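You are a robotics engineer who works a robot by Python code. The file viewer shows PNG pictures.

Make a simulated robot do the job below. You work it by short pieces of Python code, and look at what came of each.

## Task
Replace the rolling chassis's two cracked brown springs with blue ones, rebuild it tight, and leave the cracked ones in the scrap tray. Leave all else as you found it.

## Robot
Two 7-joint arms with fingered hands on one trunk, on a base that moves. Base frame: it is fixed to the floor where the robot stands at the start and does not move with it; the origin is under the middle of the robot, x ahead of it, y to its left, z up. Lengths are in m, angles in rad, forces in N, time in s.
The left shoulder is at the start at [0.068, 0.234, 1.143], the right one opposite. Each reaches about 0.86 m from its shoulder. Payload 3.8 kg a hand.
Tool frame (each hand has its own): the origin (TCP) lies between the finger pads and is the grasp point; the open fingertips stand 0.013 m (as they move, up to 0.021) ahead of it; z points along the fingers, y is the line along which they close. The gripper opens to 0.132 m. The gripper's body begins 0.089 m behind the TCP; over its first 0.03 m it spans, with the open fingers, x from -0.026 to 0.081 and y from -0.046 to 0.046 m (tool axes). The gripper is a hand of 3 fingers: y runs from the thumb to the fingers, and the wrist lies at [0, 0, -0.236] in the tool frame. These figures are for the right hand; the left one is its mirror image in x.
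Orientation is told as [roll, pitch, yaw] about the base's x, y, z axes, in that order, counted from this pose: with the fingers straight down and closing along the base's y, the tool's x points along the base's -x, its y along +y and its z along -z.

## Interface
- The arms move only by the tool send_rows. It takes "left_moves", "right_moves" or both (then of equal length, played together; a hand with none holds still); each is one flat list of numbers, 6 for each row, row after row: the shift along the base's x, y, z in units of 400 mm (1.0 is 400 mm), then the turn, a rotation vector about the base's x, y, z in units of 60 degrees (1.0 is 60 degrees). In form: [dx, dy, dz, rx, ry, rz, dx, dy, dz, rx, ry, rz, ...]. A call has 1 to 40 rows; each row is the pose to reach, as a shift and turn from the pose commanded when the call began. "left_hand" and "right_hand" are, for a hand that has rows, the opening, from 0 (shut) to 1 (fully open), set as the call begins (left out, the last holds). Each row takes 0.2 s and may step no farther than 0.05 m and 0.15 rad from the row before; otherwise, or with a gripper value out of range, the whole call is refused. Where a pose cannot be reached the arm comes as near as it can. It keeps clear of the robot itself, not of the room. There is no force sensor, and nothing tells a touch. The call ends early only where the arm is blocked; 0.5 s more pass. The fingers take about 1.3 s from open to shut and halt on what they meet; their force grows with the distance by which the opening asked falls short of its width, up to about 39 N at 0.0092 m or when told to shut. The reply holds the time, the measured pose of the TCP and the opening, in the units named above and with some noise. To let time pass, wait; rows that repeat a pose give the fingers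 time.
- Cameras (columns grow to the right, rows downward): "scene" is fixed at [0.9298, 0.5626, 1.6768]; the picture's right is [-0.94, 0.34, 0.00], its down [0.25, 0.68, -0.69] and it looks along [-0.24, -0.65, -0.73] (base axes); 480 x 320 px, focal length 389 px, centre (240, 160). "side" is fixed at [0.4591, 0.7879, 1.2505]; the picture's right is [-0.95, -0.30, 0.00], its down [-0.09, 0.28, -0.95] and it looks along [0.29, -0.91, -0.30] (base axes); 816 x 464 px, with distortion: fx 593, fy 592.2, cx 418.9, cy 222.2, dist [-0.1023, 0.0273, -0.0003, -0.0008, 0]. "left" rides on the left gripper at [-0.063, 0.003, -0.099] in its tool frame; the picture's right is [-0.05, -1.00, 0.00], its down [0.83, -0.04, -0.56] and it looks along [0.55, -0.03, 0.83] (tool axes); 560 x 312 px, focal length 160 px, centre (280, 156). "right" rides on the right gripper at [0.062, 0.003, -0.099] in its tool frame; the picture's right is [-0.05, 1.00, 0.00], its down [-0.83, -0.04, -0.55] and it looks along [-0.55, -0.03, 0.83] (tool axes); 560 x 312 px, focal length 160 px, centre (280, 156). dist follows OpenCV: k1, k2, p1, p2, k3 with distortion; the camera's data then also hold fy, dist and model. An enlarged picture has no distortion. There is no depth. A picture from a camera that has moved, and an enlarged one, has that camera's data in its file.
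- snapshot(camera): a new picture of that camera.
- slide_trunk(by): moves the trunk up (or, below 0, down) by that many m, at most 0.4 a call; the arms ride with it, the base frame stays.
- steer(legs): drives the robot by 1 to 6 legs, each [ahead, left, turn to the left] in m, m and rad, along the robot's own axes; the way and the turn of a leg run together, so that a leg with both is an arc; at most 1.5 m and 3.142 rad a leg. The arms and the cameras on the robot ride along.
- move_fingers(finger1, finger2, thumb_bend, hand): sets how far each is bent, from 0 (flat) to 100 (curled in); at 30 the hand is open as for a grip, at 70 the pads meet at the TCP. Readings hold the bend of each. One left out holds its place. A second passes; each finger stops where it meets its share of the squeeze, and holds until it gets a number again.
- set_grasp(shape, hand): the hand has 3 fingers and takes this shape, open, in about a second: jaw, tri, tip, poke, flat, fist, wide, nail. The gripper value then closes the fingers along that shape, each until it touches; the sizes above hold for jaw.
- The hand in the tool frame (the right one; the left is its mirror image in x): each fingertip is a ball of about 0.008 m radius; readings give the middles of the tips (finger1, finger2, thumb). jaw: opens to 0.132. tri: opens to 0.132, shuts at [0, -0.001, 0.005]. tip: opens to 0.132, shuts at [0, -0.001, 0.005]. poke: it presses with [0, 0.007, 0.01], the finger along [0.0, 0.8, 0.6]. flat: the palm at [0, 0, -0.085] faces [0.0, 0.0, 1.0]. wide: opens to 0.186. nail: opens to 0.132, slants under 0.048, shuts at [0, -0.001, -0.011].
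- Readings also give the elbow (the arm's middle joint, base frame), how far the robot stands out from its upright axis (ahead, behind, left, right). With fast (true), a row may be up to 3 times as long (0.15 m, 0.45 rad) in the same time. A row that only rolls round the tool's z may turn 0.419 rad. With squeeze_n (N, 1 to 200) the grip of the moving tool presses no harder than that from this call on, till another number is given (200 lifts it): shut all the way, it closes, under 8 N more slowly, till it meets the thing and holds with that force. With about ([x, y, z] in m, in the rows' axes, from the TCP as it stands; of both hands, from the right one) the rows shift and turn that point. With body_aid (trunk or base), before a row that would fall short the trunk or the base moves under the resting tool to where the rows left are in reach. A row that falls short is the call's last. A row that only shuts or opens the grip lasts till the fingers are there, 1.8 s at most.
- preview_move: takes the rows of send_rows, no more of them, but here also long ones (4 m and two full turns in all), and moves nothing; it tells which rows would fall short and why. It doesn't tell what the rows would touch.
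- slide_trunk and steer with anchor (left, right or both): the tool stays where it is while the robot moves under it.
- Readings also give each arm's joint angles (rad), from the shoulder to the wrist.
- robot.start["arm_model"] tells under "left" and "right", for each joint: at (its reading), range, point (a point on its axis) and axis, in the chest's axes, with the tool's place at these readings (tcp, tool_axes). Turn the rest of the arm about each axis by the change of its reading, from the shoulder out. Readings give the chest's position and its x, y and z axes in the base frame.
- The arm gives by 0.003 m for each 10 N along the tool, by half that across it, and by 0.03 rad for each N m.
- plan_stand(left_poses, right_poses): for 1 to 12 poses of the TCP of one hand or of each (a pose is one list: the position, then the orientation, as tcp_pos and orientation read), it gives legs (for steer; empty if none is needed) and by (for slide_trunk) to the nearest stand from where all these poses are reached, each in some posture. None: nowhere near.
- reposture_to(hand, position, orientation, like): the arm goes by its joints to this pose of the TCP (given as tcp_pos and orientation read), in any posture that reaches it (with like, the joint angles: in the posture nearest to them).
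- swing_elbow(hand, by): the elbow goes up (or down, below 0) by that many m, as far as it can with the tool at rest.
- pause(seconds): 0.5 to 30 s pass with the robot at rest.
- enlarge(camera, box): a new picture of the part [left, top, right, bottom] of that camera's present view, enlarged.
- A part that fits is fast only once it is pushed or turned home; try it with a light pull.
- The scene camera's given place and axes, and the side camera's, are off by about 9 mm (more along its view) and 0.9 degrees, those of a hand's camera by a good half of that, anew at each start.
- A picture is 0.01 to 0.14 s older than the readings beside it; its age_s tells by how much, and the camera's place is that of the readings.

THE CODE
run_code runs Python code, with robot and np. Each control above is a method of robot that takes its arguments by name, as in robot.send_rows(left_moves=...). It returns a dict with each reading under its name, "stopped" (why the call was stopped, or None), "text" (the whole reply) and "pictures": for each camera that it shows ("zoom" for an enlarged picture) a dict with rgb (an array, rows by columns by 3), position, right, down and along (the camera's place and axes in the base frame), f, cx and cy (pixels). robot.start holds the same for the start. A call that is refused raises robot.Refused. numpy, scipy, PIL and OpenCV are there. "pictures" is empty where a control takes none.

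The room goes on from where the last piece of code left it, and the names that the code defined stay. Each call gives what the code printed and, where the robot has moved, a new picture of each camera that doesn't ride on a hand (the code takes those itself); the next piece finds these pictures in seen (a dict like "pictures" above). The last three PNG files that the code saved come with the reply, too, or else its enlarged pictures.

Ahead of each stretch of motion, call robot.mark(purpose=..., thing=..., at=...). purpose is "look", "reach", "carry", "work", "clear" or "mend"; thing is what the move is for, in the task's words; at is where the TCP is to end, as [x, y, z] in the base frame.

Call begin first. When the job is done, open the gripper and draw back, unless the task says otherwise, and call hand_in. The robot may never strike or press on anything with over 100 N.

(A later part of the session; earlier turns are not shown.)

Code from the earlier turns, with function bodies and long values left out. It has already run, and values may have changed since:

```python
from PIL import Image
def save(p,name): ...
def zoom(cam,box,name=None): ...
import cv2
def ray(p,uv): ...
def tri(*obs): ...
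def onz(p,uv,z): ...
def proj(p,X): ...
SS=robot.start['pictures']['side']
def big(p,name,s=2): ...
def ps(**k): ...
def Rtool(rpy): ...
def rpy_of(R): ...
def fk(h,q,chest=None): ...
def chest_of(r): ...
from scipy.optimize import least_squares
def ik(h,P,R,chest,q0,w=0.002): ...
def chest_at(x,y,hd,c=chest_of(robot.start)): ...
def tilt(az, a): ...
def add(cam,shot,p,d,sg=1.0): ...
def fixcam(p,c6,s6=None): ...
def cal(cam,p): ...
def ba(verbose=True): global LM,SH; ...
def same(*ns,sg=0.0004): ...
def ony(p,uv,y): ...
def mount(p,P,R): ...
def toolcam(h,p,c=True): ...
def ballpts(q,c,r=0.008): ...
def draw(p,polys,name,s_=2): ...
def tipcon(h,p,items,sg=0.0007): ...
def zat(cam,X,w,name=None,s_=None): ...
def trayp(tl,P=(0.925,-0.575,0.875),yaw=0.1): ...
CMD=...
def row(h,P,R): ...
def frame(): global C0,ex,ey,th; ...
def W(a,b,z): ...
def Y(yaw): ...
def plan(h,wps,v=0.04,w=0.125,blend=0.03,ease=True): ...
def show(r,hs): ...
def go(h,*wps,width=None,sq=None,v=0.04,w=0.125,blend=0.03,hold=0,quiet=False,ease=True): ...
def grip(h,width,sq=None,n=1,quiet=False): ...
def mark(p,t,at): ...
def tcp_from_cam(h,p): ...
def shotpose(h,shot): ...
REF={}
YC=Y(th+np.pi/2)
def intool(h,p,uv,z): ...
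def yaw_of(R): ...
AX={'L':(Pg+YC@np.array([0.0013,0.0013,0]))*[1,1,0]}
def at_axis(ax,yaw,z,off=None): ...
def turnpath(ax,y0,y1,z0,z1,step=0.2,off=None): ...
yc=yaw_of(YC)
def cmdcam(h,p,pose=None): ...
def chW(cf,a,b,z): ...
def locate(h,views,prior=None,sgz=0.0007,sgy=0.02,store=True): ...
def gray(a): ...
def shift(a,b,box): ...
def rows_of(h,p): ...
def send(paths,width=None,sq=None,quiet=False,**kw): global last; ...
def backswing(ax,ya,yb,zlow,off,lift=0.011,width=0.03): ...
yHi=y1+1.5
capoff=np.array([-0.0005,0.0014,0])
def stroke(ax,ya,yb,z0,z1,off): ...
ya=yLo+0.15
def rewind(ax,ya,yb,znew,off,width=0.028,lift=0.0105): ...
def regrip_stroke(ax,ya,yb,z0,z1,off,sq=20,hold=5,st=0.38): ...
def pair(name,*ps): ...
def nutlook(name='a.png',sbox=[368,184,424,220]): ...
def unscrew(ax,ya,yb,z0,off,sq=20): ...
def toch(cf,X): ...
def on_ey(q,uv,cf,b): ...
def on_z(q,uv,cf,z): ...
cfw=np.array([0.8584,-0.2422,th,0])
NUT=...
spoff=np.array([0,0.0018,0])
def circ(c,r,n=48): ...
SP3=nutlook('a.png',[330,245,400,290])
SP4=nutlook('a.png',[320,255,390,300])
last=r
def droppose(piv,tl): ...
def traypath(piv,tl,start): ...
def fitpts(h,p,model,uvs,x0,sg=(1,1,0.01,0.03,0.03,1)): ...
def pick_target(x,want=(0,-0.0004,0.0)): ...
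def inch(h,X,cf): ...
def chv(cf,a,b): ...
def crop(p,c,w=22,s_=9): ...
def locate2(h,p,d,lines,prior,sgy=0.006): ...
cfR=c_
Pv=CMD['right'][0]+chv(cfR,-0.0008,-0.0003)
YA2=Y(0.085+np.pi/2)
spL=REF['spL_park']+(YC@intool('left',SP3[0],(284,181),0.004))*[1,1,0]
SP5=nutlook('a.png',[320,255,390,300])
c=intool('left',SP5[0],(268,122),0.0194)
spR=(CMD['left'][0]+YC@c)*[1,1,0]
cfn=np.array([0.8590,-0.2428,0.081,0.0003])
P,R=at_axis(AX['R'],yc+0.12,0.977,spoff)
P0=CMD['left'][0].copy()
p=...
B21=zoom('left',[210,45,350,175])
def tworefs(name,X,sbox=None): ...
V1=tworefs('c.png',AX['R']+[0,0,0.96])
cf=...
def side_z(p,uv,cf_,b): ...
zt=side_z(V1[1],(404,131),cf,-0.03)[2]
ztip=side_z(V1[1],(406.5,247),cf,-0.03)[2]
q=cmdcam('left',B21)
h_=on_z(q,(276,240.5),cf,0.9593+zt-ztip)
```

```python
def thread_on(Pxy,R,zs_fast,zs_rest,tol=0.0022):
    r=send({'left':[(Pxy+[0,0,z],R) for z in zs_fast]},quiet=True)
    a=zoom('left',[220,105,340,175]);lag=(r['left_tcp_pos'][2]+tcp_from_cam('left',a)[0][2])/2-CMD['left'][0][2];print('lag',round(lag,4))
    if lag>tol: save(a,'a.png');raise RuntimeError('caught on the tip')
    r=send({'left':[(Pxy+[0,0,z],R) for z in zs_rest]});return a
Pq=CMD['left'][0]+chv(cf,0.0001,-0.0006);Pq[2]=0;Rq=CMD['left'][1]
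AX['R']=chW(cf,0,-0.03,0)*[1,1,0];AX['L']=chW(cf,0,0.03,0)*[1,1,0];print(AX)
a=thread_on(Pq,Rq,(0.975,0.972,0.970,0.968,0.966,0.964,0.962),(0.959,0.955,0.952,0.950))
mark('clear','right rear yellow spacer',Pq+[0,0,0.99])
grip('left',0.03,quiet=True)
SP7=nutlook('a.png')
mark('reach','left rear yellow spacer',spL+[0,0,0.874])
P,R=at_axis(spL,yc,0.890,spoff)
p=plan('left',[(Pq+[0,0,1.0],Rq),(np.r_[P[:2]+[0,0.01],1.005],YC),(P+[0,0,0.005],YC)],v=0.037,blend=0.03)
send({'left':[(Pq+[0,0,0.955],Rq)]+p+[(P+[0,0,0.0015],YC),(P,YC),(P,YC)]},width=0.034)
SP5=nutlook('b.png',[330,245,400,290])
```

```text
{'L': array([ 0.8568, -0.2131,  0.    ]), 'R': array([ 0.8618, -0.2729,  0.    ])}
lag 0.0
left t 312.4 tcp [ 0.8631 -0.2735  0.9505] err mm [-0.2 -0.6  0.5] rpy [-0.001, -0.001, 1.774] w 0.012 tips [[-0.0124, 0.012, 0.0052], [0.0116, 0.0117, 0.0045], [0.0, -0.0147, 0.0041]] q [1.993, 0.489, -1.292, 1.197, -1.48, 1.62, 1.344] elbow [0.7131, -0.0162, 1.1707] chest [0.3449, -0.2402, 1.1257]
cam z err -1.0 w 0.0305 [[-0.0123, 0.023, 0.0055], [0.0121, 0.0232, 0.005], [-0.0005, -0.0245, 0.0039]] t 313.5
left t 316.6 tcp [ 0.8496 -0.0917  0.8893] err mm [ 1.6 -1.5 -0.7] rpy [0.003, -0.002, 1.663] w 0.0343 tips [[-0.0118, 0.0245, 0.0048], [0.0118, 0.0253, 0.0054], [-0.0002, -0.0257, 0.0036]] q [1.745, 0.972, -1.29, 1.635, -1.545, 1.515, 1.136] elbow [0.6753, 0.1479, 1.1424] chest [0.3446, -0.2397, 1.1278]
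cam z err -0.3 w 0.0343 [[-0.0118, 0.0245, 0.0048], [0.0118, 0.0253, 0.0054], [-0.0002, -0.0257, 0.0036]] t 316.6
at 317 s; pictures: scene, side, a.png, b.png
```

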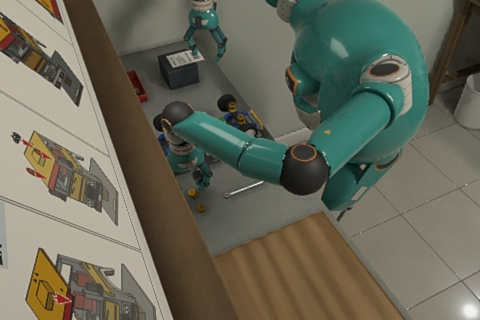

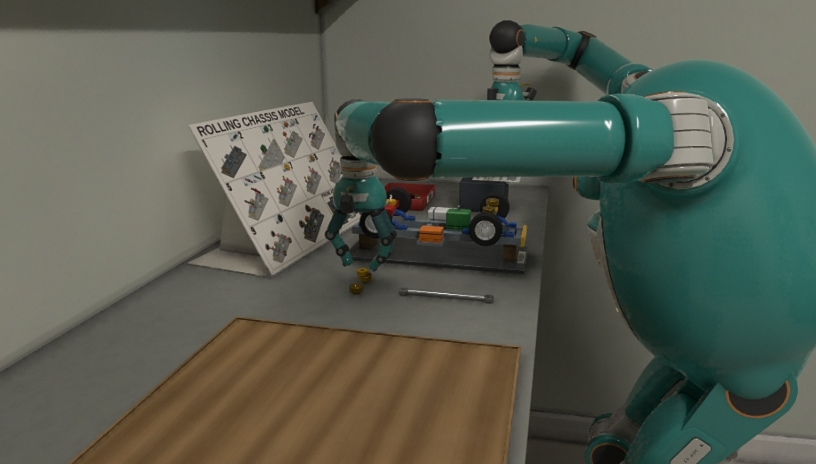

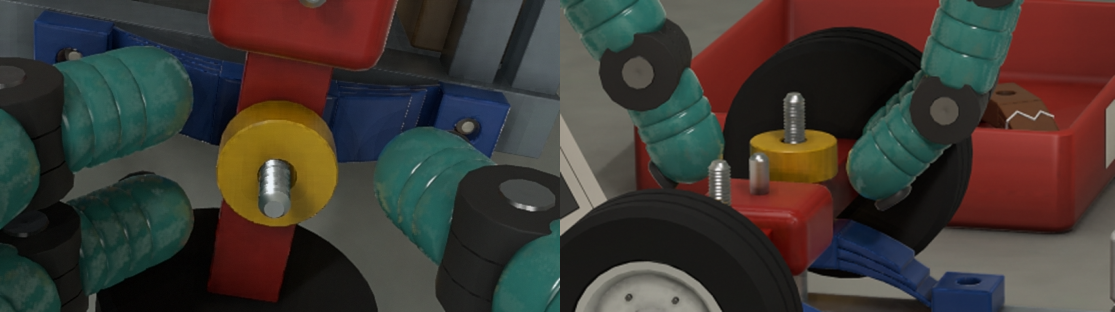

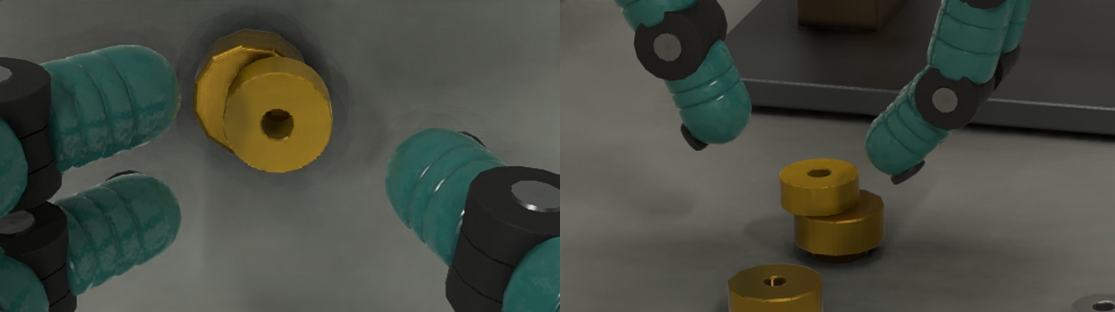

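```python
def circfit(h,p,uvs,z,r_):
    X=np.array([intool(h,p,uv,z) for uv in uvs])[:,:2]
    so=least_squares(lambda c:np.linalg.norm(X-c,axis=1)-r_,X.mean(0)*0);return np.r_[so.x,z],so.fun
cn,res=circfit('left',SP5[0],[(197,88),(207,64),(240,46),(273,50),(199,112),(214,140)],0.0275,0.0107);cs=intool('left',SP5[0],(278,123),0.0195);print(cn,res,cs)
NUT['L']=(CMD['left'][0]+YC@cn)*[1,1,0]
c=np.array([(cn[0]+cs[0])/2,0.8*cn[1]+0.2*cs[1],0])
go('left',at_axis((CMD['left'][0]+YC@c)*[1,1,0],yc,0.8738,spoff),v=0.006,quiet=True)
r=grip('left',0.0,sq=9)
SP6=nutlook('a.png',[330,245,400,290])
```

```text
[-0.0018  0.0059  0.0275] [-0.0002  0.0001  0.0002  0.0002 -0.0003  0.0006] [-0.0012  0.0006  0.0195]
left t 319.4 tcp [ 0.8455 -0.089   0.8749] err mm [ 0.7 -0.   1.1] rpy [0.003, -0.002, 1.663] w 0.0131 tips [[-0.0118, 0.0126, 0.0058], [0.0119, 0.0167, 0.0059], [-0.0003, -0.0166, 0.0037]] q [1.719, 0.974, -1.299, 1.646, -1.567, 1.491, 1.141] elbow [0.6722, 0.1519, 1.1342] chest [0.3445, -0.2397, 1.1278]
cam z err -1.2 w 0.0131 [[-0.0118, 0.0126, 0.0058], [0.0119, 0.0167, 0.0059], [-0.0003, -0.0166, 0.0037]] t 319.4
at 319 s; pictures: scene, side, a.png
```

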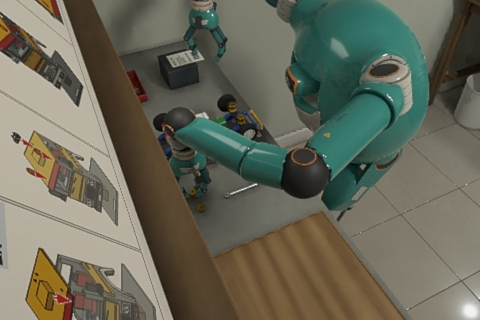

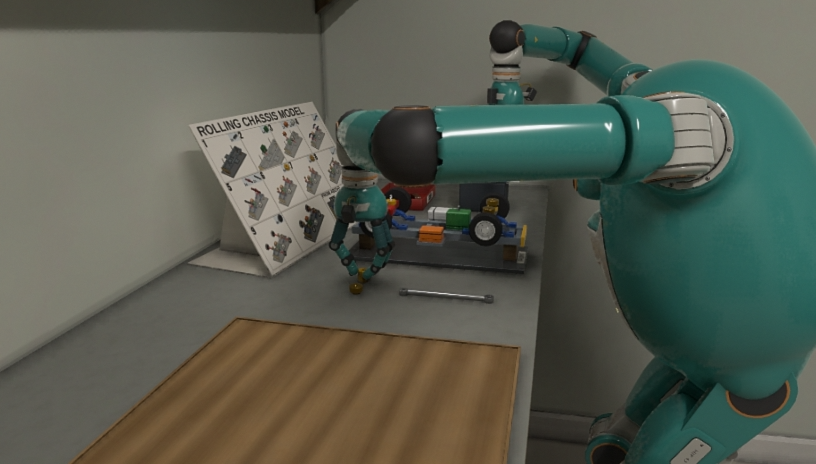

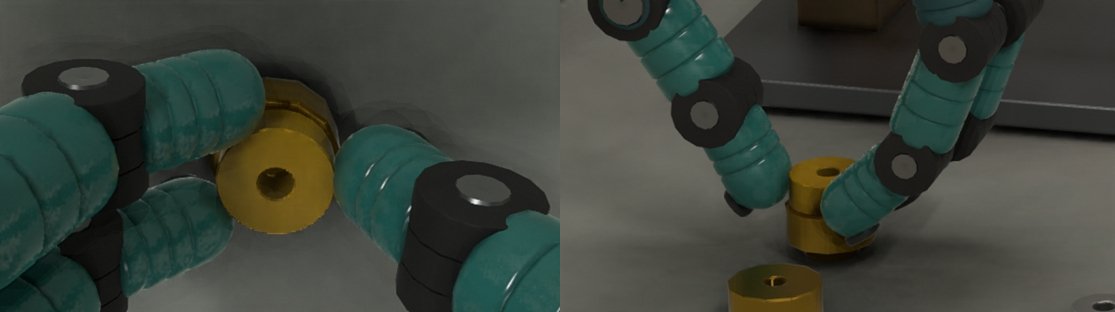

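```python
mark('carry','left rear yellow spacer',AX['L']+[0,0,0.951])
P0=CMD['left'][0].copy()
send({'left':[(P0+[0,0,d],YC) for d in (0.003,0.009,0.018)]},quiet=True)
SP8=nutlook('a.png',[330,245,400,290])
spin=intool('left',SP8[0],(276,184),0.003)*[1,1,0]
P,R=at_axis(AX['L'],yc-0.12,0.977,spin)
p=plan('left',[(np.r_[P0[:2],1.005],YC),(P+[0,0,0.028],R),(P+[0,0,0.006],R)],blend=0.03,v=0.037)
send({'left':p+[(P+[0,0,d],R) for d in (0.002,0,0,0)]})
B22=zoom('left',[215,85,345,195]);big(B22,'b.png')
V1=tworefs('c.png',AX['L']+[0,0,0.96])
```

```text
cam z err -0.8 w 0.013 [[-0.0113, 0.0112, 0.0046], [0.012, 0.0159, 0.0051], [0.0002, -0.0143, 0.003]] t 320.5
left t 323.0 tcp [ 0.8571 -0.2112  0.9763] err mm [-0.4 -0.1 -0.7] rpy [-0.003, 0.001, 1.537] w 0.0128 tips [[-0.0113, 0.0112, 0.0046], [0.012, 0.0159, 0.0051], [0.0002, -0.0143, 0.003]] q [1.958, 0.675, -1.236, 1.386, -1.47, 1.667, 1.112] elbow [0.7072, 0.0465, 1.1788] chest [0.3446, -0.2396, 1.1278]
at 323 s; pictures: scene, side, a.png, b.png, c.png
```

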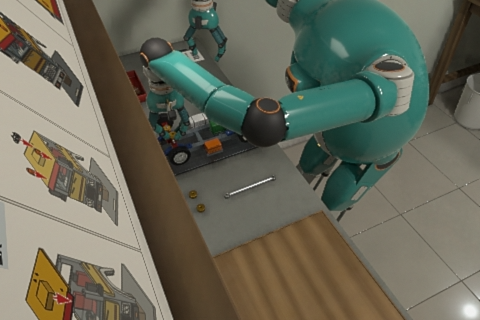

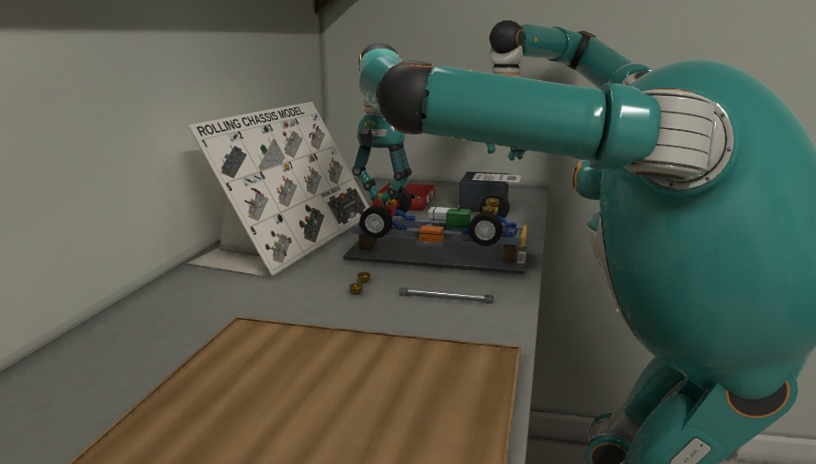

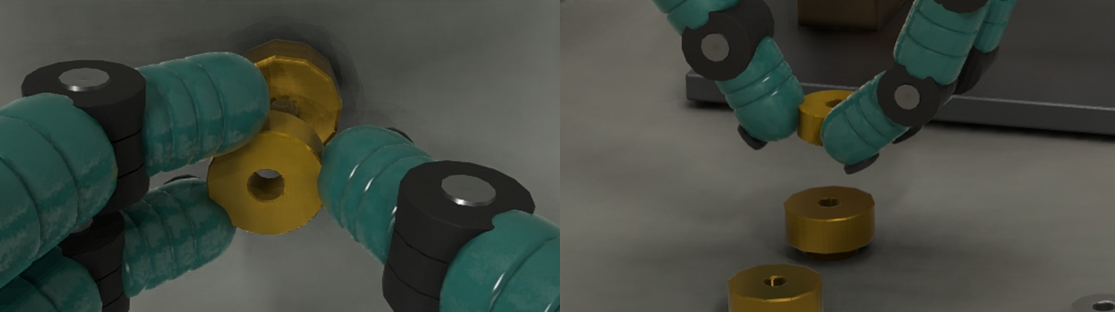

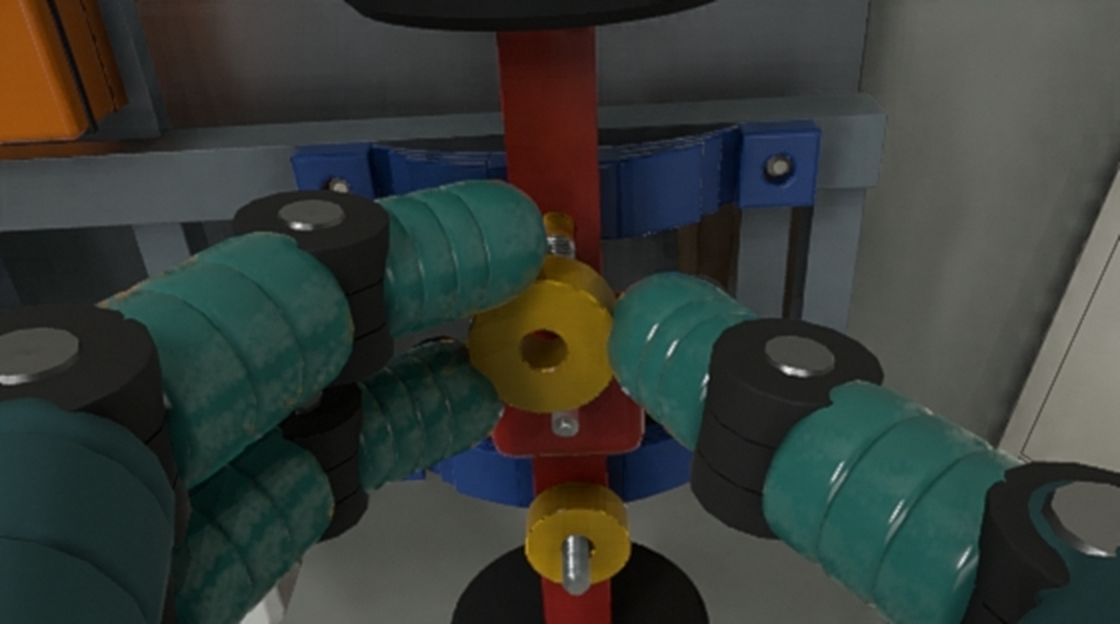

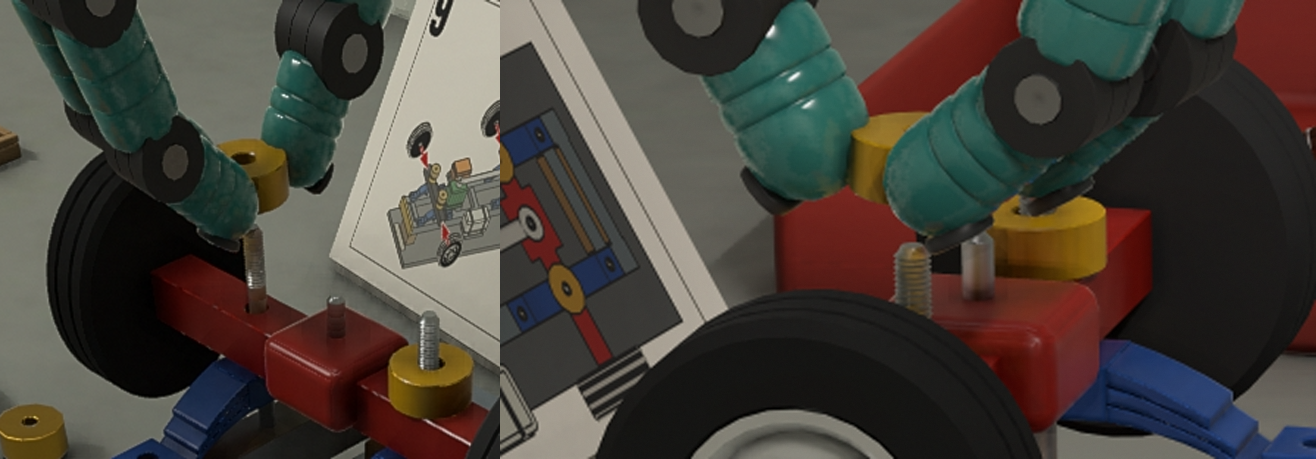

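```python
cf=locate2('left',B22,dict(pRLa=(389,83),pRLb=(169,93.5),tipR=(288,291.5)),[],[0.859,-0.2428,0.082,0.0006])
h_=on_z(cmdcam('left',B22),(272,174),cf,0.9593+0.0163);print(h_)
assert abs(h_[0])<0.004 and abs(h_[1]-0.03)<0.002
Pq=CMD['left'][0]+chv(cf,-h_[0],0.03-h_[1]);Pq[2]=0;Rq=CMD['left'][1]
AX['L']=chW(cf,0,0.03,0)*[1,1,0];print(AX)
a=thread_on(Pq,Rq,(0.977,0.975,0.972,0.970,0.968,0.966,0.964,0.962),(0.959,0.955,0.952,0.9505))
mark('clear','left rear yellow spacer',Pq+[0,0,0.99])
grip('left',0.03,quiet=True)
SP7=nutlook('a.png')
NUT['R']=spR+YC@np.array([0,-0.002,0])
mark('reach','right rear brass nut',NUT['R']+[0,0,0.865])
P,R=at_axis(NUT['R'],yc,0.882,capoff)
p=plan('left',[(Pq+[0,0,1.0],Rq),(np.r_[P[:2],1.005],YC),(P+[0,0,0.005],YC)],v=0.037,blend=0.03)
send({'left':[(Pq+[0,0,0.955],Rq)]+p+[(P+[0,0,0.0015],YC),(P,YC),(P,YC)]},width=0.034)
SP5=nutlook('b.png',[320,255,390,300])
```

```text
chassis [ 0.8592 -0.2408  0.0829  0.0004] [-0.3 -0.9  1.1 -0.  -0.8  0.9 -0.2  0.2]
[-0.0014  0.0289  0.9756]
{'L': array([ 0.8567, -0.2109,  0.    ]), 'R': array([ 0.8618, -0.2729,  0.    ])}
lag 0.0008
left t 326.3 tcp [ 0.8594 -0.209   0.9516] err mm [0.6 0.9 1.1] rpy [-0.005, 0.001, 1.537] w 0.0105 tips [[-0.0113, 0.0102, 0.005], [0.012, 0.0159, 0.0051], [0.0, -0.0147, 0.0043]] q [1.922, 0.675, -1.251, 1.396, -1.496, 1.632, 1.108] elbow [0.7059, 0.0471, 1.1681] chest [0.3441, -0.2399, 1.1278]
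cam z err -1.0 w 0.0297 [[-0.012, 0.0243, 0.0059], [0.0115, 0.0226, 0.0043], [0.0, -0.0243, 0.0044]] t 327.6
left t 330.5 tcp [ 0.8389 -0.0407  0.8823] err mm [-0.1 -0.7  0.3] rpy [-0.002, 0.001, 1.654] w 0.0331 tips [[-0.0113, 0.0246, 0.0053], [0.0122, 0.024, 0.005], [0.0004, -0.026, 0.004]] q [1.669, 1.101, -1.253, 1.71, -1.559, 1.499, 1.063] elbow [0.6517, 0.1874, 1.1394] chest [0.344, -0.2407, 1.1279]
cam z err -0.3 w 0.0331 [[-0.0113, 0.0246, 0.0053], [0.0122, 0.024, 0.005], [0.0004, -0.026, 0.004]] t 330.5
at 331 s; pictures: scene, side, a.png, b.png
```

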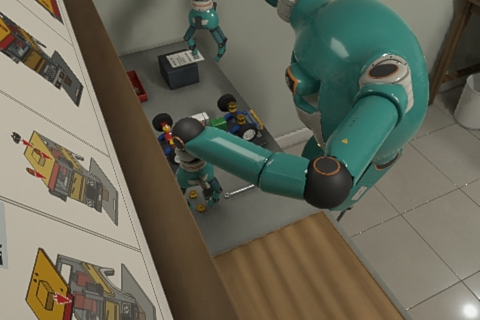

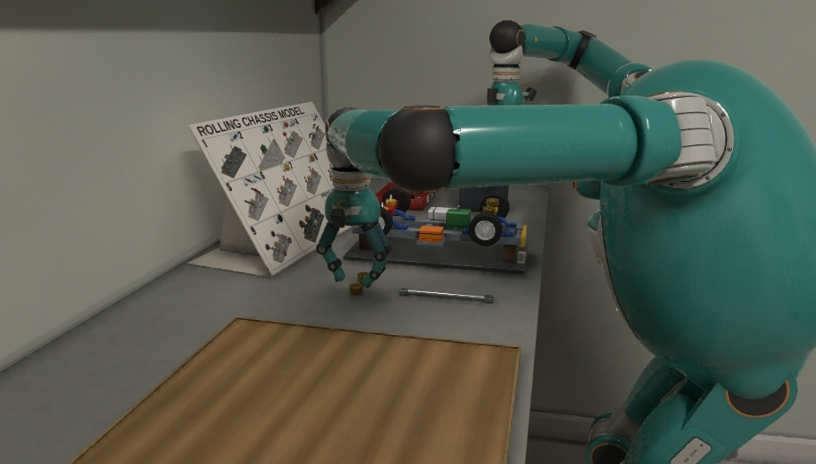

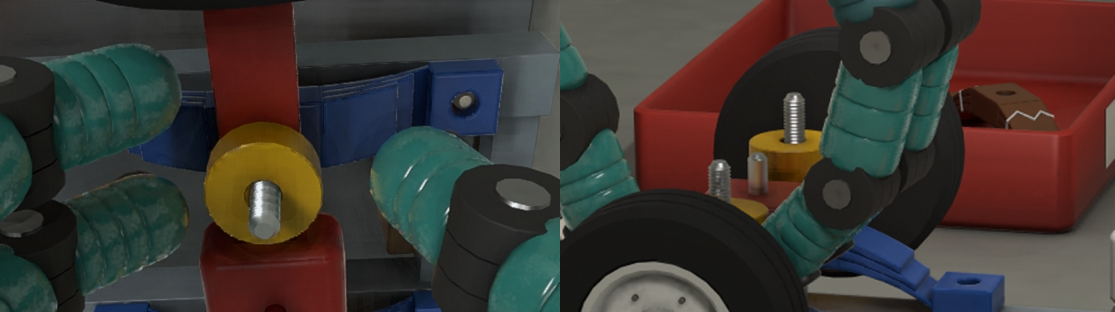

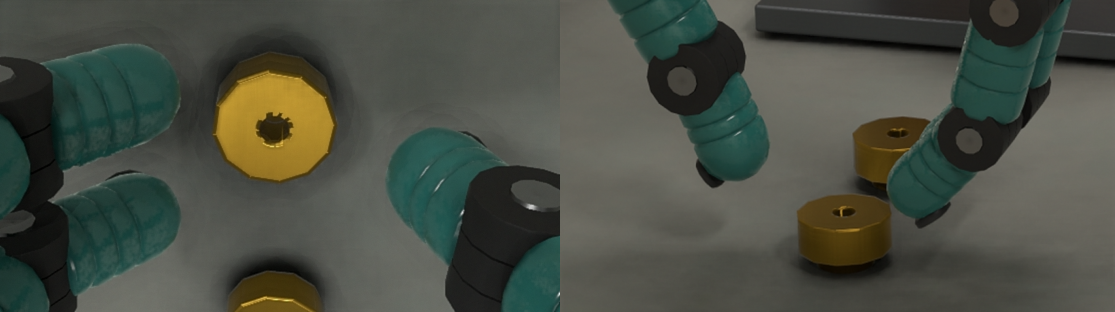

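```python
c=intool('left',SP5[0],(275,127),0.0195);print(c)
NUT['R']=(CMD['left'][0]+YC@c)*[1,1,0]
go('left',at_axis(NUT['R'],yc,0.8645,capoff),v=0.006,quiet=True)
r=grip('left',0.0,sq=12)
SP6=nutlook('a.png',[320,255,390,300])
mark('carry','right rear brass nut',AX['R']+[0,0,0.966])
P,R=at_axis(AX['R'],yHi,0.981,capoff);P0=CMD['left'][0].copy()
p=plan('left',[(P0+[0,0,0.06],Y(yc+0.3)),(np.r_[P0[:2]+[0,-0.03],1.008],Y(yc+0.8)),(P+[0,0,0.028],R),(P+[0,0,0.006],R)],blend=0.035,v=0.037,w=0.135)
send({'left':[(P0+[0,0,0.004],YC)]+p+[(P+[0,0,d],R) for d in (0.002,0,0,0)]})
B23=zoom('left',[225,50,365,185]);big(B23,'b.png')
V1=tworefs('c.png',AX['R']+[0,0,0.963])
```

```text
[-0.0004  0.0011  0.0195]
left t 333.2 tcp [ 0.8397 -0.0404  0.8652] err mm [ 0.4 -0.3  0.7] rpy [-0.002, 0.001, 1.654] w 0.0144 tips [[-0.0122, 0.0153, 0.0052], [0.0113, 0.014, 0.0046], [-0.0002, -0.0157, 0.0035]] q [1.641, 1.091, -1.265, 1.703, -1.583, 1.471, 1.061] elbow [0.6493, 0.1893, 1.1337] chest [0.3439, -0.2407, 1.1279]
cam z err 0.0 w 0.0144 [[-0.0122, 0.0153, 0.0052], [0.0113, 0.014, 0.0046], [-0.0002, -0.0157, 0.0035]] t 333.2
left t 337.1 tcp [ 0.8616 -0.2709  0.9809] err mm [-0.5  0.6 -0.1] rpy [-0.006, -0.003, -3.015] w 0.0143 tips [[-0.0124, 0.0136, 0.0047], [0.0113, 0.014, 0.0046], [-0.0002, -0.0157, 0.0035]] q [2.035, 0.494, -1.302, 1.175, -1.433, 1.644, 2.824] elbow [0.7108, -0.0166, 1.1923] chest [0.3423, -0.24, 1.131]
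at 337 s; pictures: scene, side, a.png, b.png, c.png
```

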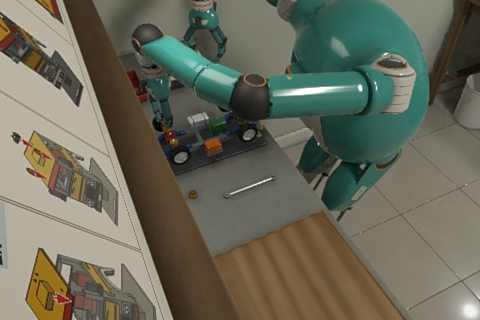

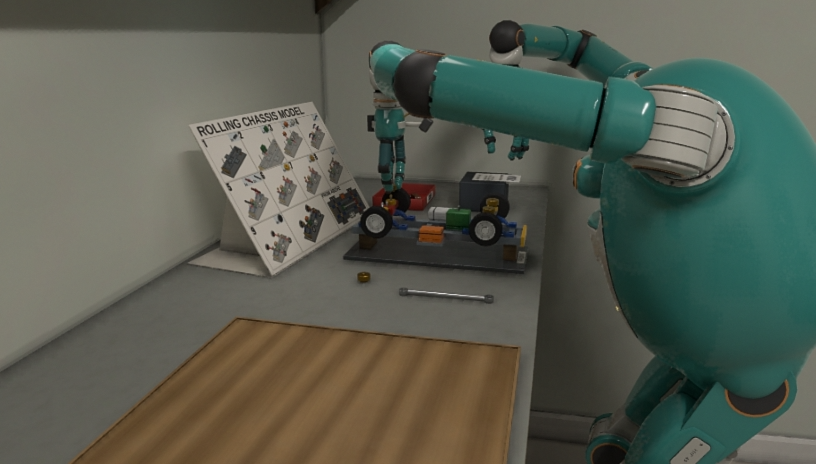

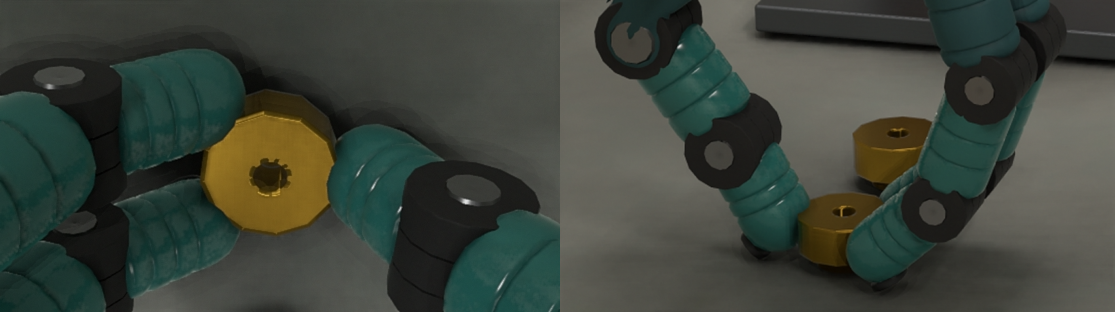

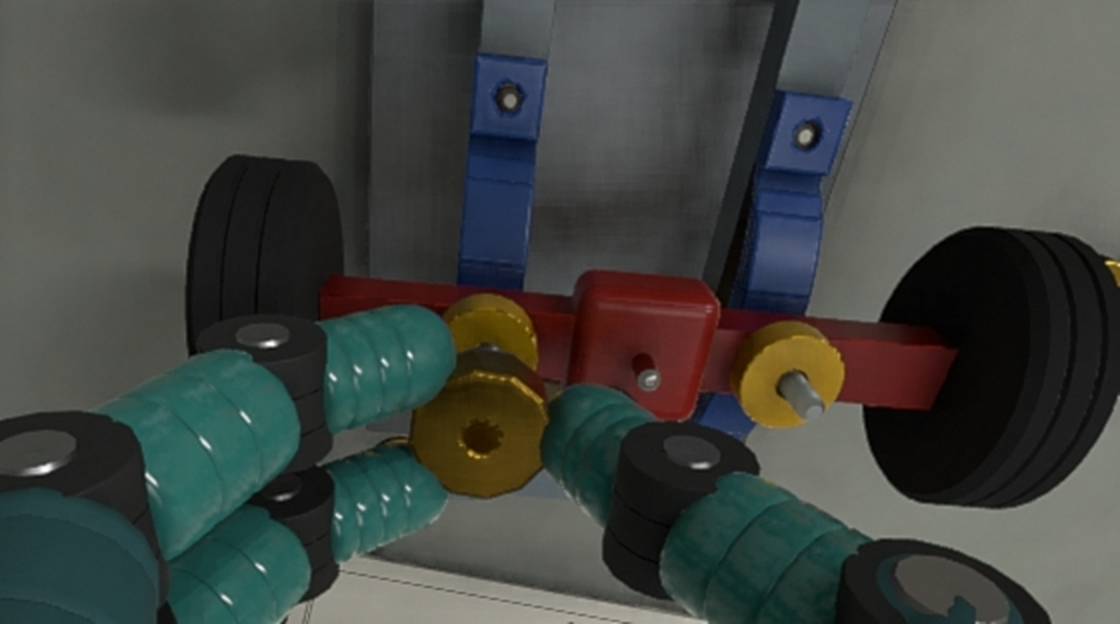

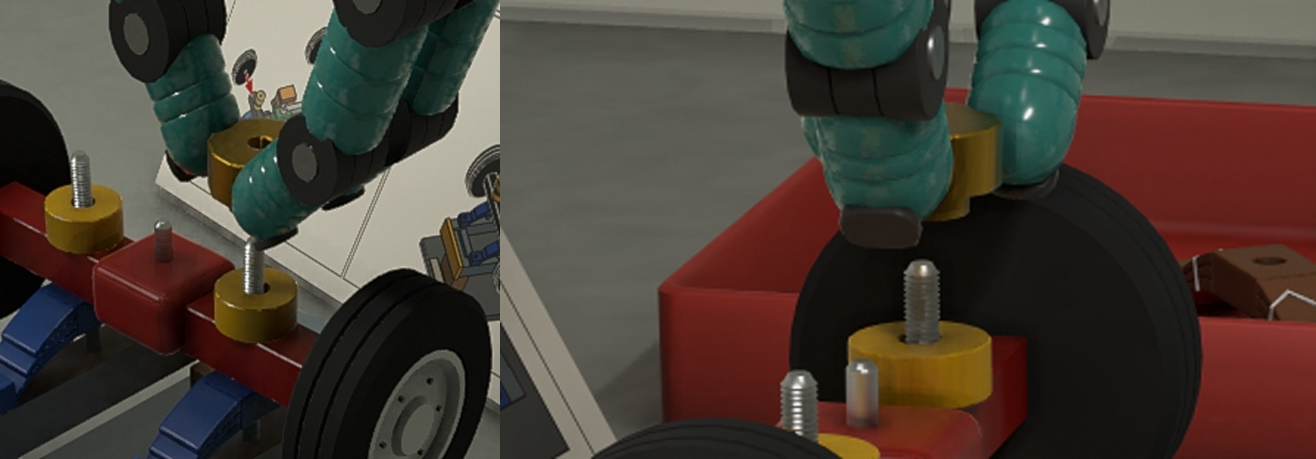

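```python
cf=locate2('left',B23,dict(pRRb=(255,50),pRLb=(402.5,68),tipL=(407.5,205)),[],[0.859,-0.2428,0.082,0.0006])
def unflip(uv): return (560-(uv[0]+160)/1.47,312-uv[1]/1.47)
qr=cal('right',V1[0]);qs=cal('side',V1[1])
Xt=tri((qr,unflip((253,240))),(qs,(421,263)));Xn=tri((qr,unflip((260,143))),(qs,(419,118)));print(Xt,Xn,Xn[0]-Xt[0])
h_=on_z(cmdcam('left',B23),(240.5,218.5),cf,0.9593+(Xn[0]-Xt[0])[2]);print(h_, intool('left',B23,(240.5,218.5),0.001))
```

```text
chassis [ 0.8588 -0.2422  0.0833  0.0005] [ 0.4  0.  -0.  -0.6 -0.4  0.5 -0.1  0.2]
(array([ 0.8619, -0.2728,  0.96  ]), [0.0002, 0.0002]) (array([ 0.8623, -0.274 ,  0.9804]), [0.0003, 0.0003]) [ 0.0004 -0.0013  0.0205]
[ 0.0002 -0.0311  0.9798] [-0.0005  0.0016  0.001 ]
at 337 s; pictures: none, as the robot has not moved
```

```python
AX['R']=(CMD['left'][0]+CMD['left'][1]@capoff+chv(cf,-0.0002,0.0012))*[1,1,0];print(AX)
r=send({'left':[at_axis(AX['R'],yHi,z) for z in (0.980,0.977,0.9745,0.972,0.970,0.968,0.966,0.9645)]})
N5=nutlook('a.png')
```

```text
{'L': array([ 0.8567, -0.2109,  0.    ]), 'R': array([ 0.8615, -0.2718,  0.    ])}
left t 339.0 tcp [ 0.8632 -0.2703  0.9647] err mm [1.4 0.  0.2] rpy [-0.004, -0.004, -3.016] w 0.0139 tips [[-0.0126, 0.0147, 0.0055], [0.0113, 0.014, 0.0046], [-0.0001, -0.0142, 0.0038]] q [2.011, 0.496, -1.311, 1.19, -1.447, 1.62, 2.826] elbow [0.7088, -0.0167, 1.1819] chest [0.3418, -0.2403, 1.1311]
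cam z err -0.1 w 0.0139 [[-0.0126, 0.0147, 0.0055], [0.0113, 0.014, 0.0046], [-0.0001, -0.0142, 0.0038]] t 339.0
at 339 s; pictures: scene, side, a.png
```

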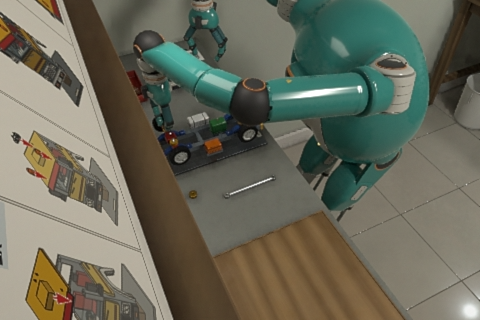

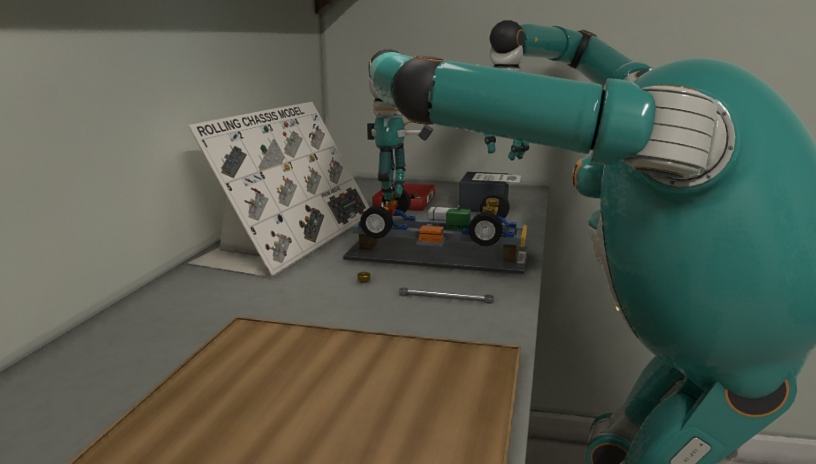

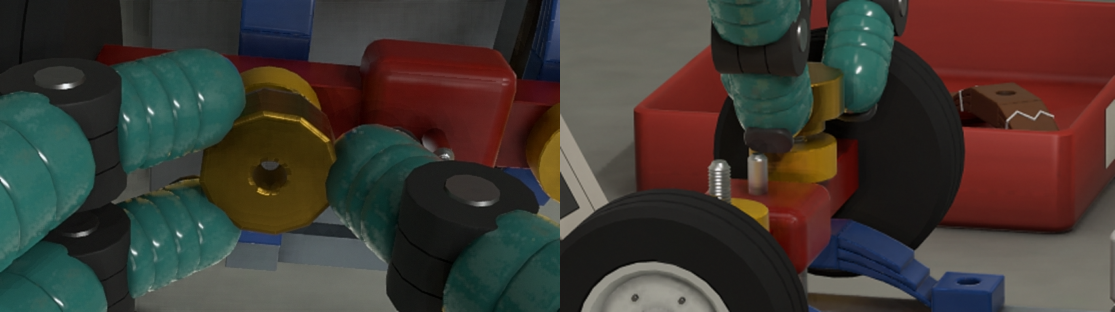

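```python
mark('work','right rear brass nut',AX['R']+[0,0,0.96])
send({'left':[at_axis(AX['R'],yHi,0.9632)]+turnpath(AX['R'],yHi,ya,0.9632,0.9625,0.3,capoff)},width=0.0,sq=18)
N6=nutlook('a.png')
def nut_h(side):
    X=AX[side]+[0,0,0.96];u,v=proj(cal('side',SS),X);return zoom('side',[int(u-20),int(v-11),int(u+20),int(v+12)])
zn=0.9627
rewind(AX['R'],ya,yHi,zn,capoff)
N7=nutlook('b.png')
```

```text
left t 343.6 tcp [ 0.86   -0.2705  0.9643] err mm [-0.6  0.1  1.8] rpy [0.001, -0.002, -2.138] w 0.0134 tips [[-0.012, 0.0138, 0.0049], [0.0114, 0.0132, 0.0051], [-0.0001, -0.0142, 0.0038]] q [1.953, 0.485, -1.211, 1.21, -1.534, 1.674, -2.564] elbow [0.7106, -0.0124, 1.1667] chest [0.3421, -0.2404, 1.1311]
cam z err 2.1 w 0.0134 [[-0.012, 0.0138, 0.0049], [0.0114, 0.0132, 0.0051], [-0.0001, -0.0142, 0.0038]] t 343.6
cam z err 1.1 w 0.0281 [[-0.0118, 0.0222, 0.0047], [0.0121, 0.0221, 0.0046], [-0.0003, -0.0224, 0.0026]] t 349.1
at 349 s; pictures: scene, side, a.png, b.png
```

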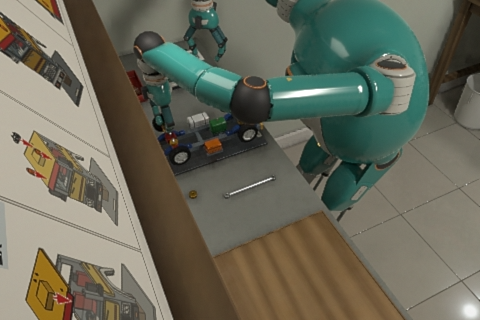

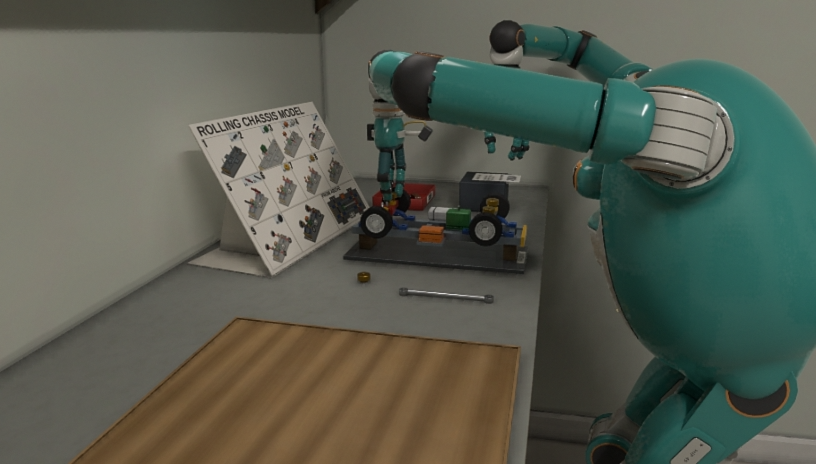

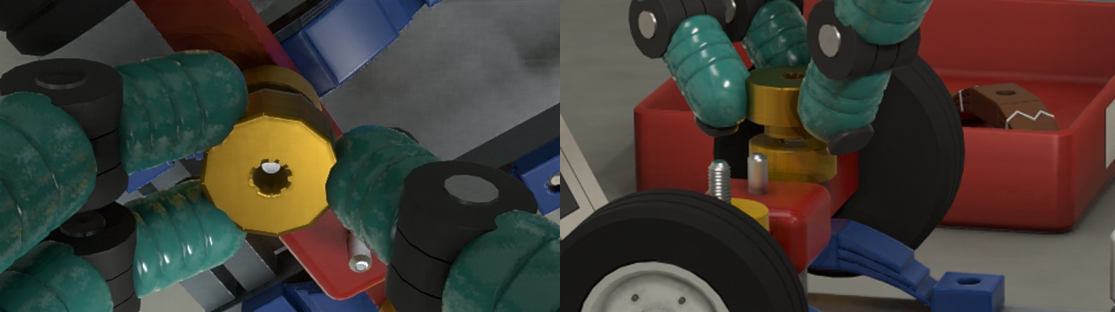

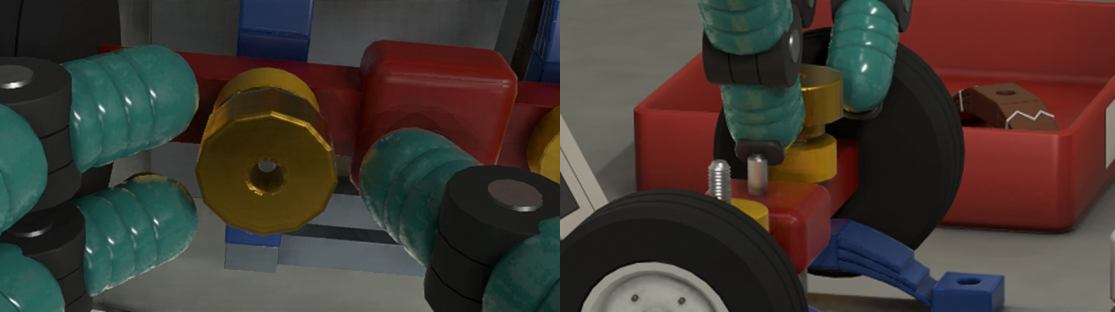

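```python
yS=yHi-0.45
regrip_stroke(AX['R'],yHi,ya,zn,zn-0.0008,capoff,sq=18);zn-=0.0008
for i in range(2):
    rewind(AX['R'],ya,yS,zn,capoff)
    regrip_stroke(AX['R'],yS,ya,zn,zn-0.0007,capoff,sq=18);zn-=0.0007
N8=nutlook('a.png');print(zn)
def nut_top(p,x0,x1,y0,y1):
    a=p['rgb'][y0:y1,x0:x1].astype(float);s_=(a[...,0]-a[...,2]).mean(1);return s_
save(N8[1],'b.png')
```

```text
cam z err -1.1 w 0.0137 [[-0.0115, 0.0139, 0.0052], [0.0118, 0.0131, 0.0047], [0.0001, -0.0153, 0.0043]] t 375.0
0.9604999999999999
at 375 s; pictures: scene, side, a.png, b.png
```

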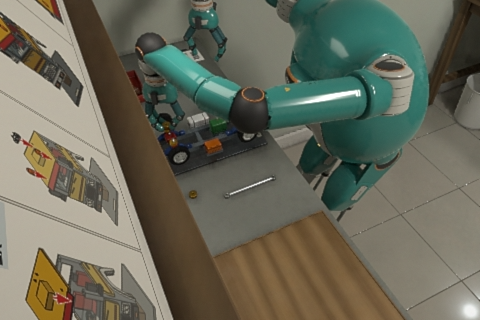

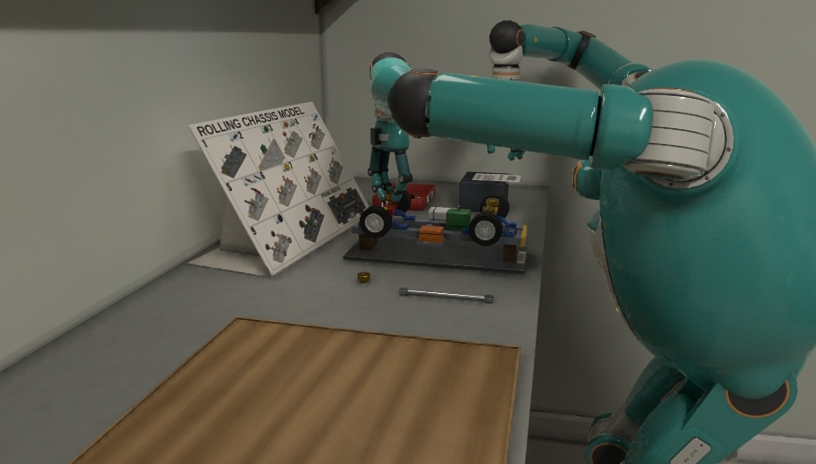

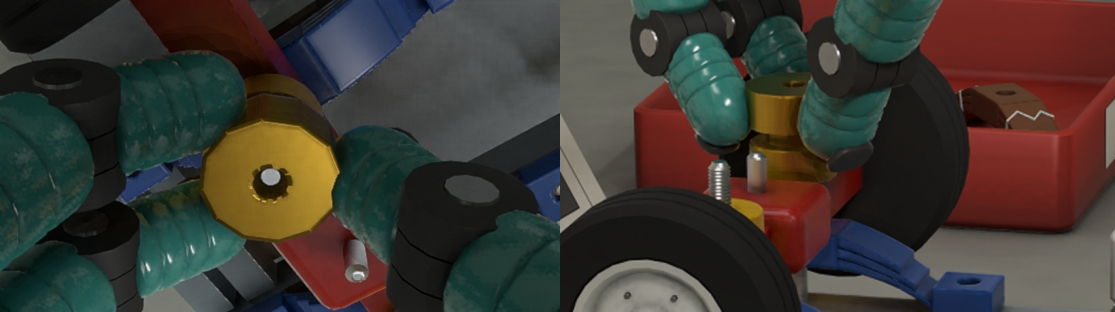

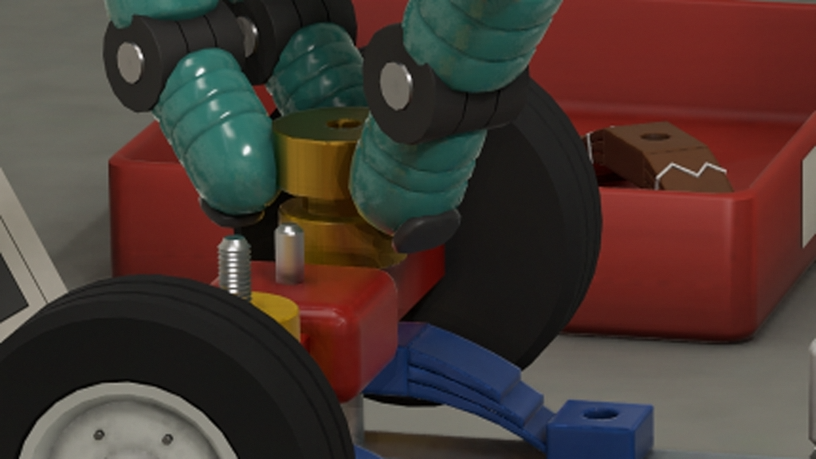

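```python
def facet(p):
    # phase of the twelve corners from the far outline of the nut's head, degrees in -15..15
    a=p['rgb'].astype(np.float32);g=cv2.GaussianBlur((np.minimum(a[...,0],a[...,1]*1.25)-a[...,2]*1.3-np.abs(a[...,0]-a[...,1]*1.3))/(a.sum(2)+30),(0,0),0.8)
    return g
def nutcrop(p): return cv2.resize(p['rgb'][80:260,175:365].astype(np.uint8),None,fx=1.45,fy=1.45,interpolation=cv2.INTER_CUBIC)
def hz(): return zoom('left',[220,105,340,175])
offT=np.array([0.0012,0.0017,0]);zn=0.9606
rewind(AX['R'],ya,yS,zn,offT)
send({'left':[at_axis(AX['R'],yS,zn,offT)]*5},width=0.005,sq=200,quiet=True);ims=[nutcrop(hz())]
y_=yS
for d,st in ((4.0,0.36),(0.47,0.16),(0.47,0.16)):
    r=send({'left':turnpath(AX['R'],y_,y_-d,zn-0.0005,zn-0.0005,st,offT)},quiet=True);y_-=d;ims.append(nutcrop(hz()))
    dy=(r['left_orientation'][2]-y_+np.pi)%(2*np.pi)-np.pi;print(round(y_,2),'yaw lag',round(dy,3),r['left_fingertips'],r['left_gripper_width'])
Image.fromarray(np.hstack(ims)).save('a.png');N8=nutlook('b.png')
```

```text
-1.18 yaw lag -0.007 [[-0.0122, 0.0107, 0.002], [0.0119, 0.015, 0.0036], [-0.0002, -0.0132, 0.0022]] 0.0165
-1.65 yaw lag -0.003 [[-0.0122, 0.0107, 0.002], [0.0119, 0.015, 0.0036], [-0.0002, -0.0132, 0.0022]] 0.0165
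-2.12 yaw lag 0.002 [[-0.0122, 0.0107, 0.002], [0.0119, 0.015, 0.0036], [-0.0002, -0.0132, 0.0022]] 0.0165
cam z err -1.8 w 0.0165 [[-0.0122, 0.0107, 0.002], [0.0119, 0.015, 0.0036], [-0.0002, -0.0132, 0.0022]] t 386.6
at 387 s; pictures: scene, side, a.png, b.png
```

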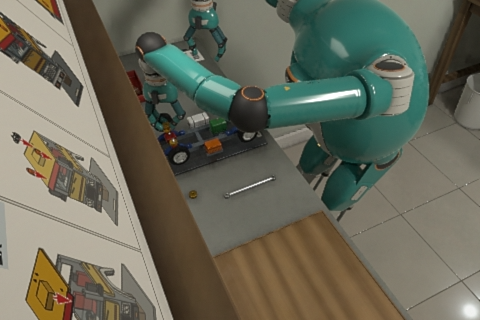

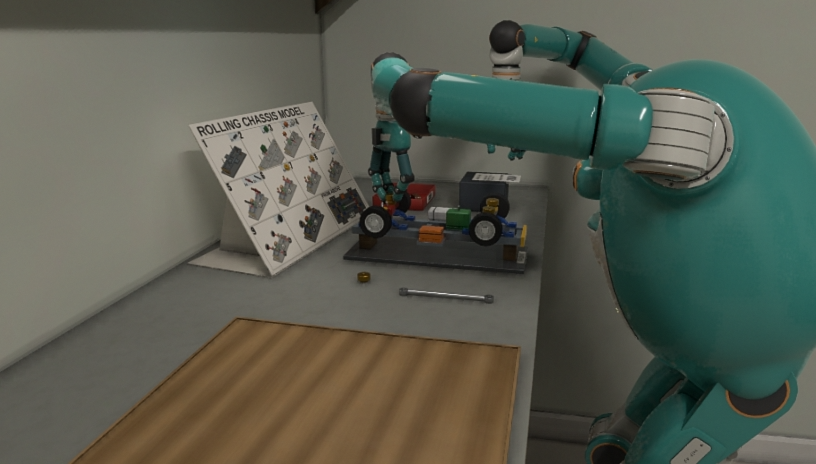

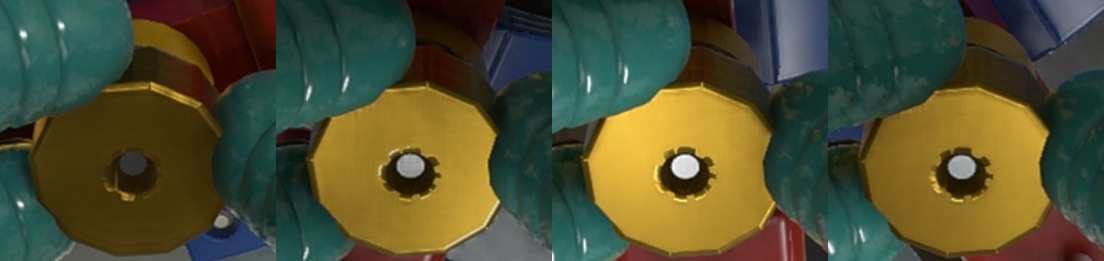

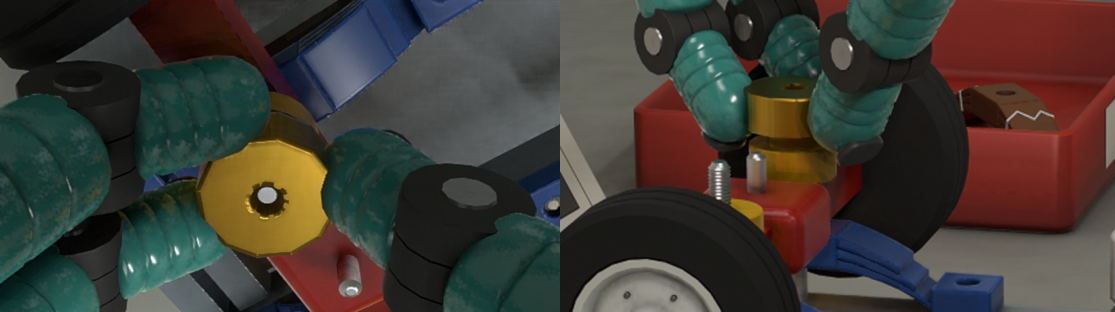

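```python
import inspect
print(CMD['left'][0], yaw_of(CMD['left'][1]), AX, NUT, REF)
print({k:v for k,v in last.items() if k not in('pictures','text')})
```

```text
[ 0.8594 -0.2719  0.9601] -2.123202019258738 {'L': array([ 0.8567, -0.2109,  0.    ]), 'R': array([ 0.8615, -0.2718,  0.    ])} {'L': array([ 0.842 , -0.0889,  0.    ]), 'R': array([ 0.8379, -0.0398,  0.    ])} {'shaft_grasp': array([ 0.7912, -0.2473,  0.9562]), 'shaft_park': array([ 0.6945, -0.0656,  0.8675]), 'capRL_grasp': array([ 0.8574, -0.2107,  0.9627]), 'spL_park': array([ 0.8453, -0.0885,  0.875 ]), 'spR_park': array([ 0.8388, -0.0402,  0.8736]), 'axle': (array([ 0.86  , -0.2421,  0.942 ]), array([[ 0.0819, -0.9966,  0.    ],
       [-0.9966, -0.0819,  0.    ],
       [ 0.    ,  0.    , -1.    ]])), 'axle_up': array([ 0.86  , -0.2421,  0.98  ]), 'sprR_up': (array([ 0.8621, -0.2731,  0.9729]), array([[-0.9969, -0.0783,  0.    ],
       [-0.0783,  0.9969,  0.    ],
       [ 0.    ,  0.    , -1.    ]])), 'sprL_up': (array([ 0.8551, -0.2135,  0.974 ]), array([[-0.9963, -0.0857,  0.    ],
       [-0.0857,  0.9963,  0.    ],
       [ 0.    ,  0.    , -1.    ]]))}
{'stopped': None, 'time': 386.6, 'left_tcp_pos': [0.859, -0.2725, 0.9598], 'left_orientation': [0.001, -0.002, -2.121], 'left_gripper_width': 0.0165, 'left_shape': 'jaw', 'left_bend': [69.0, 66.0, 65.0], 'left_fingertips': [[-0.0122, 0.0107, 0.002], [0.0119, 0.015, 0.0036], [-0.0002, -0.0132, 0.0022]], 'left_joint angles': [1.97, 0.49, -1.237, 1.218, -1.511, 1.656, -2.536], 'left_elbow': [0.7109, -0.0103, 1.1684], 'right_tcp_pos': [0.6791, -0.482, 1.0217], 'right_orientation': [0.001, 0.001, 0.922], 'right_gripper_width': 0.0595, 'right_shape': 'jaw', 'right_bend': [52.0, 52.0, 51.0], 'right_fingertips': [[0.0121, 0.0364, 0.005], [-0.0119, 0.037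, 0.0049], [0.0005, -0.0387, 0.004]], 'right_joint angles': [1.918, 1.569, -1.159, 2.281, -1.169, 1.625, 1.829], 'right_elbow': [0.5416, -0.7464, 1.2334], "left joints allow a turn about the tool's z of": [0.349, -5.585], 'trunk travel left (down, up)': [-0.425, 0.057], 'robot x, y, heading': [0.3241, -0.2391, -0.002], 'stands out': [0.597, 0.28, 0.31, 0.572], 'chest position': [0.3429, -0.2397, 1.1276], 'chest axes': [[0.9387, 0.0, -0.3446], [0.0001, 1.0, 0.0003], [0.3446, -0.0004, 0.9387]]}
at 387 s; pictures: none, as the robot has not moved
```

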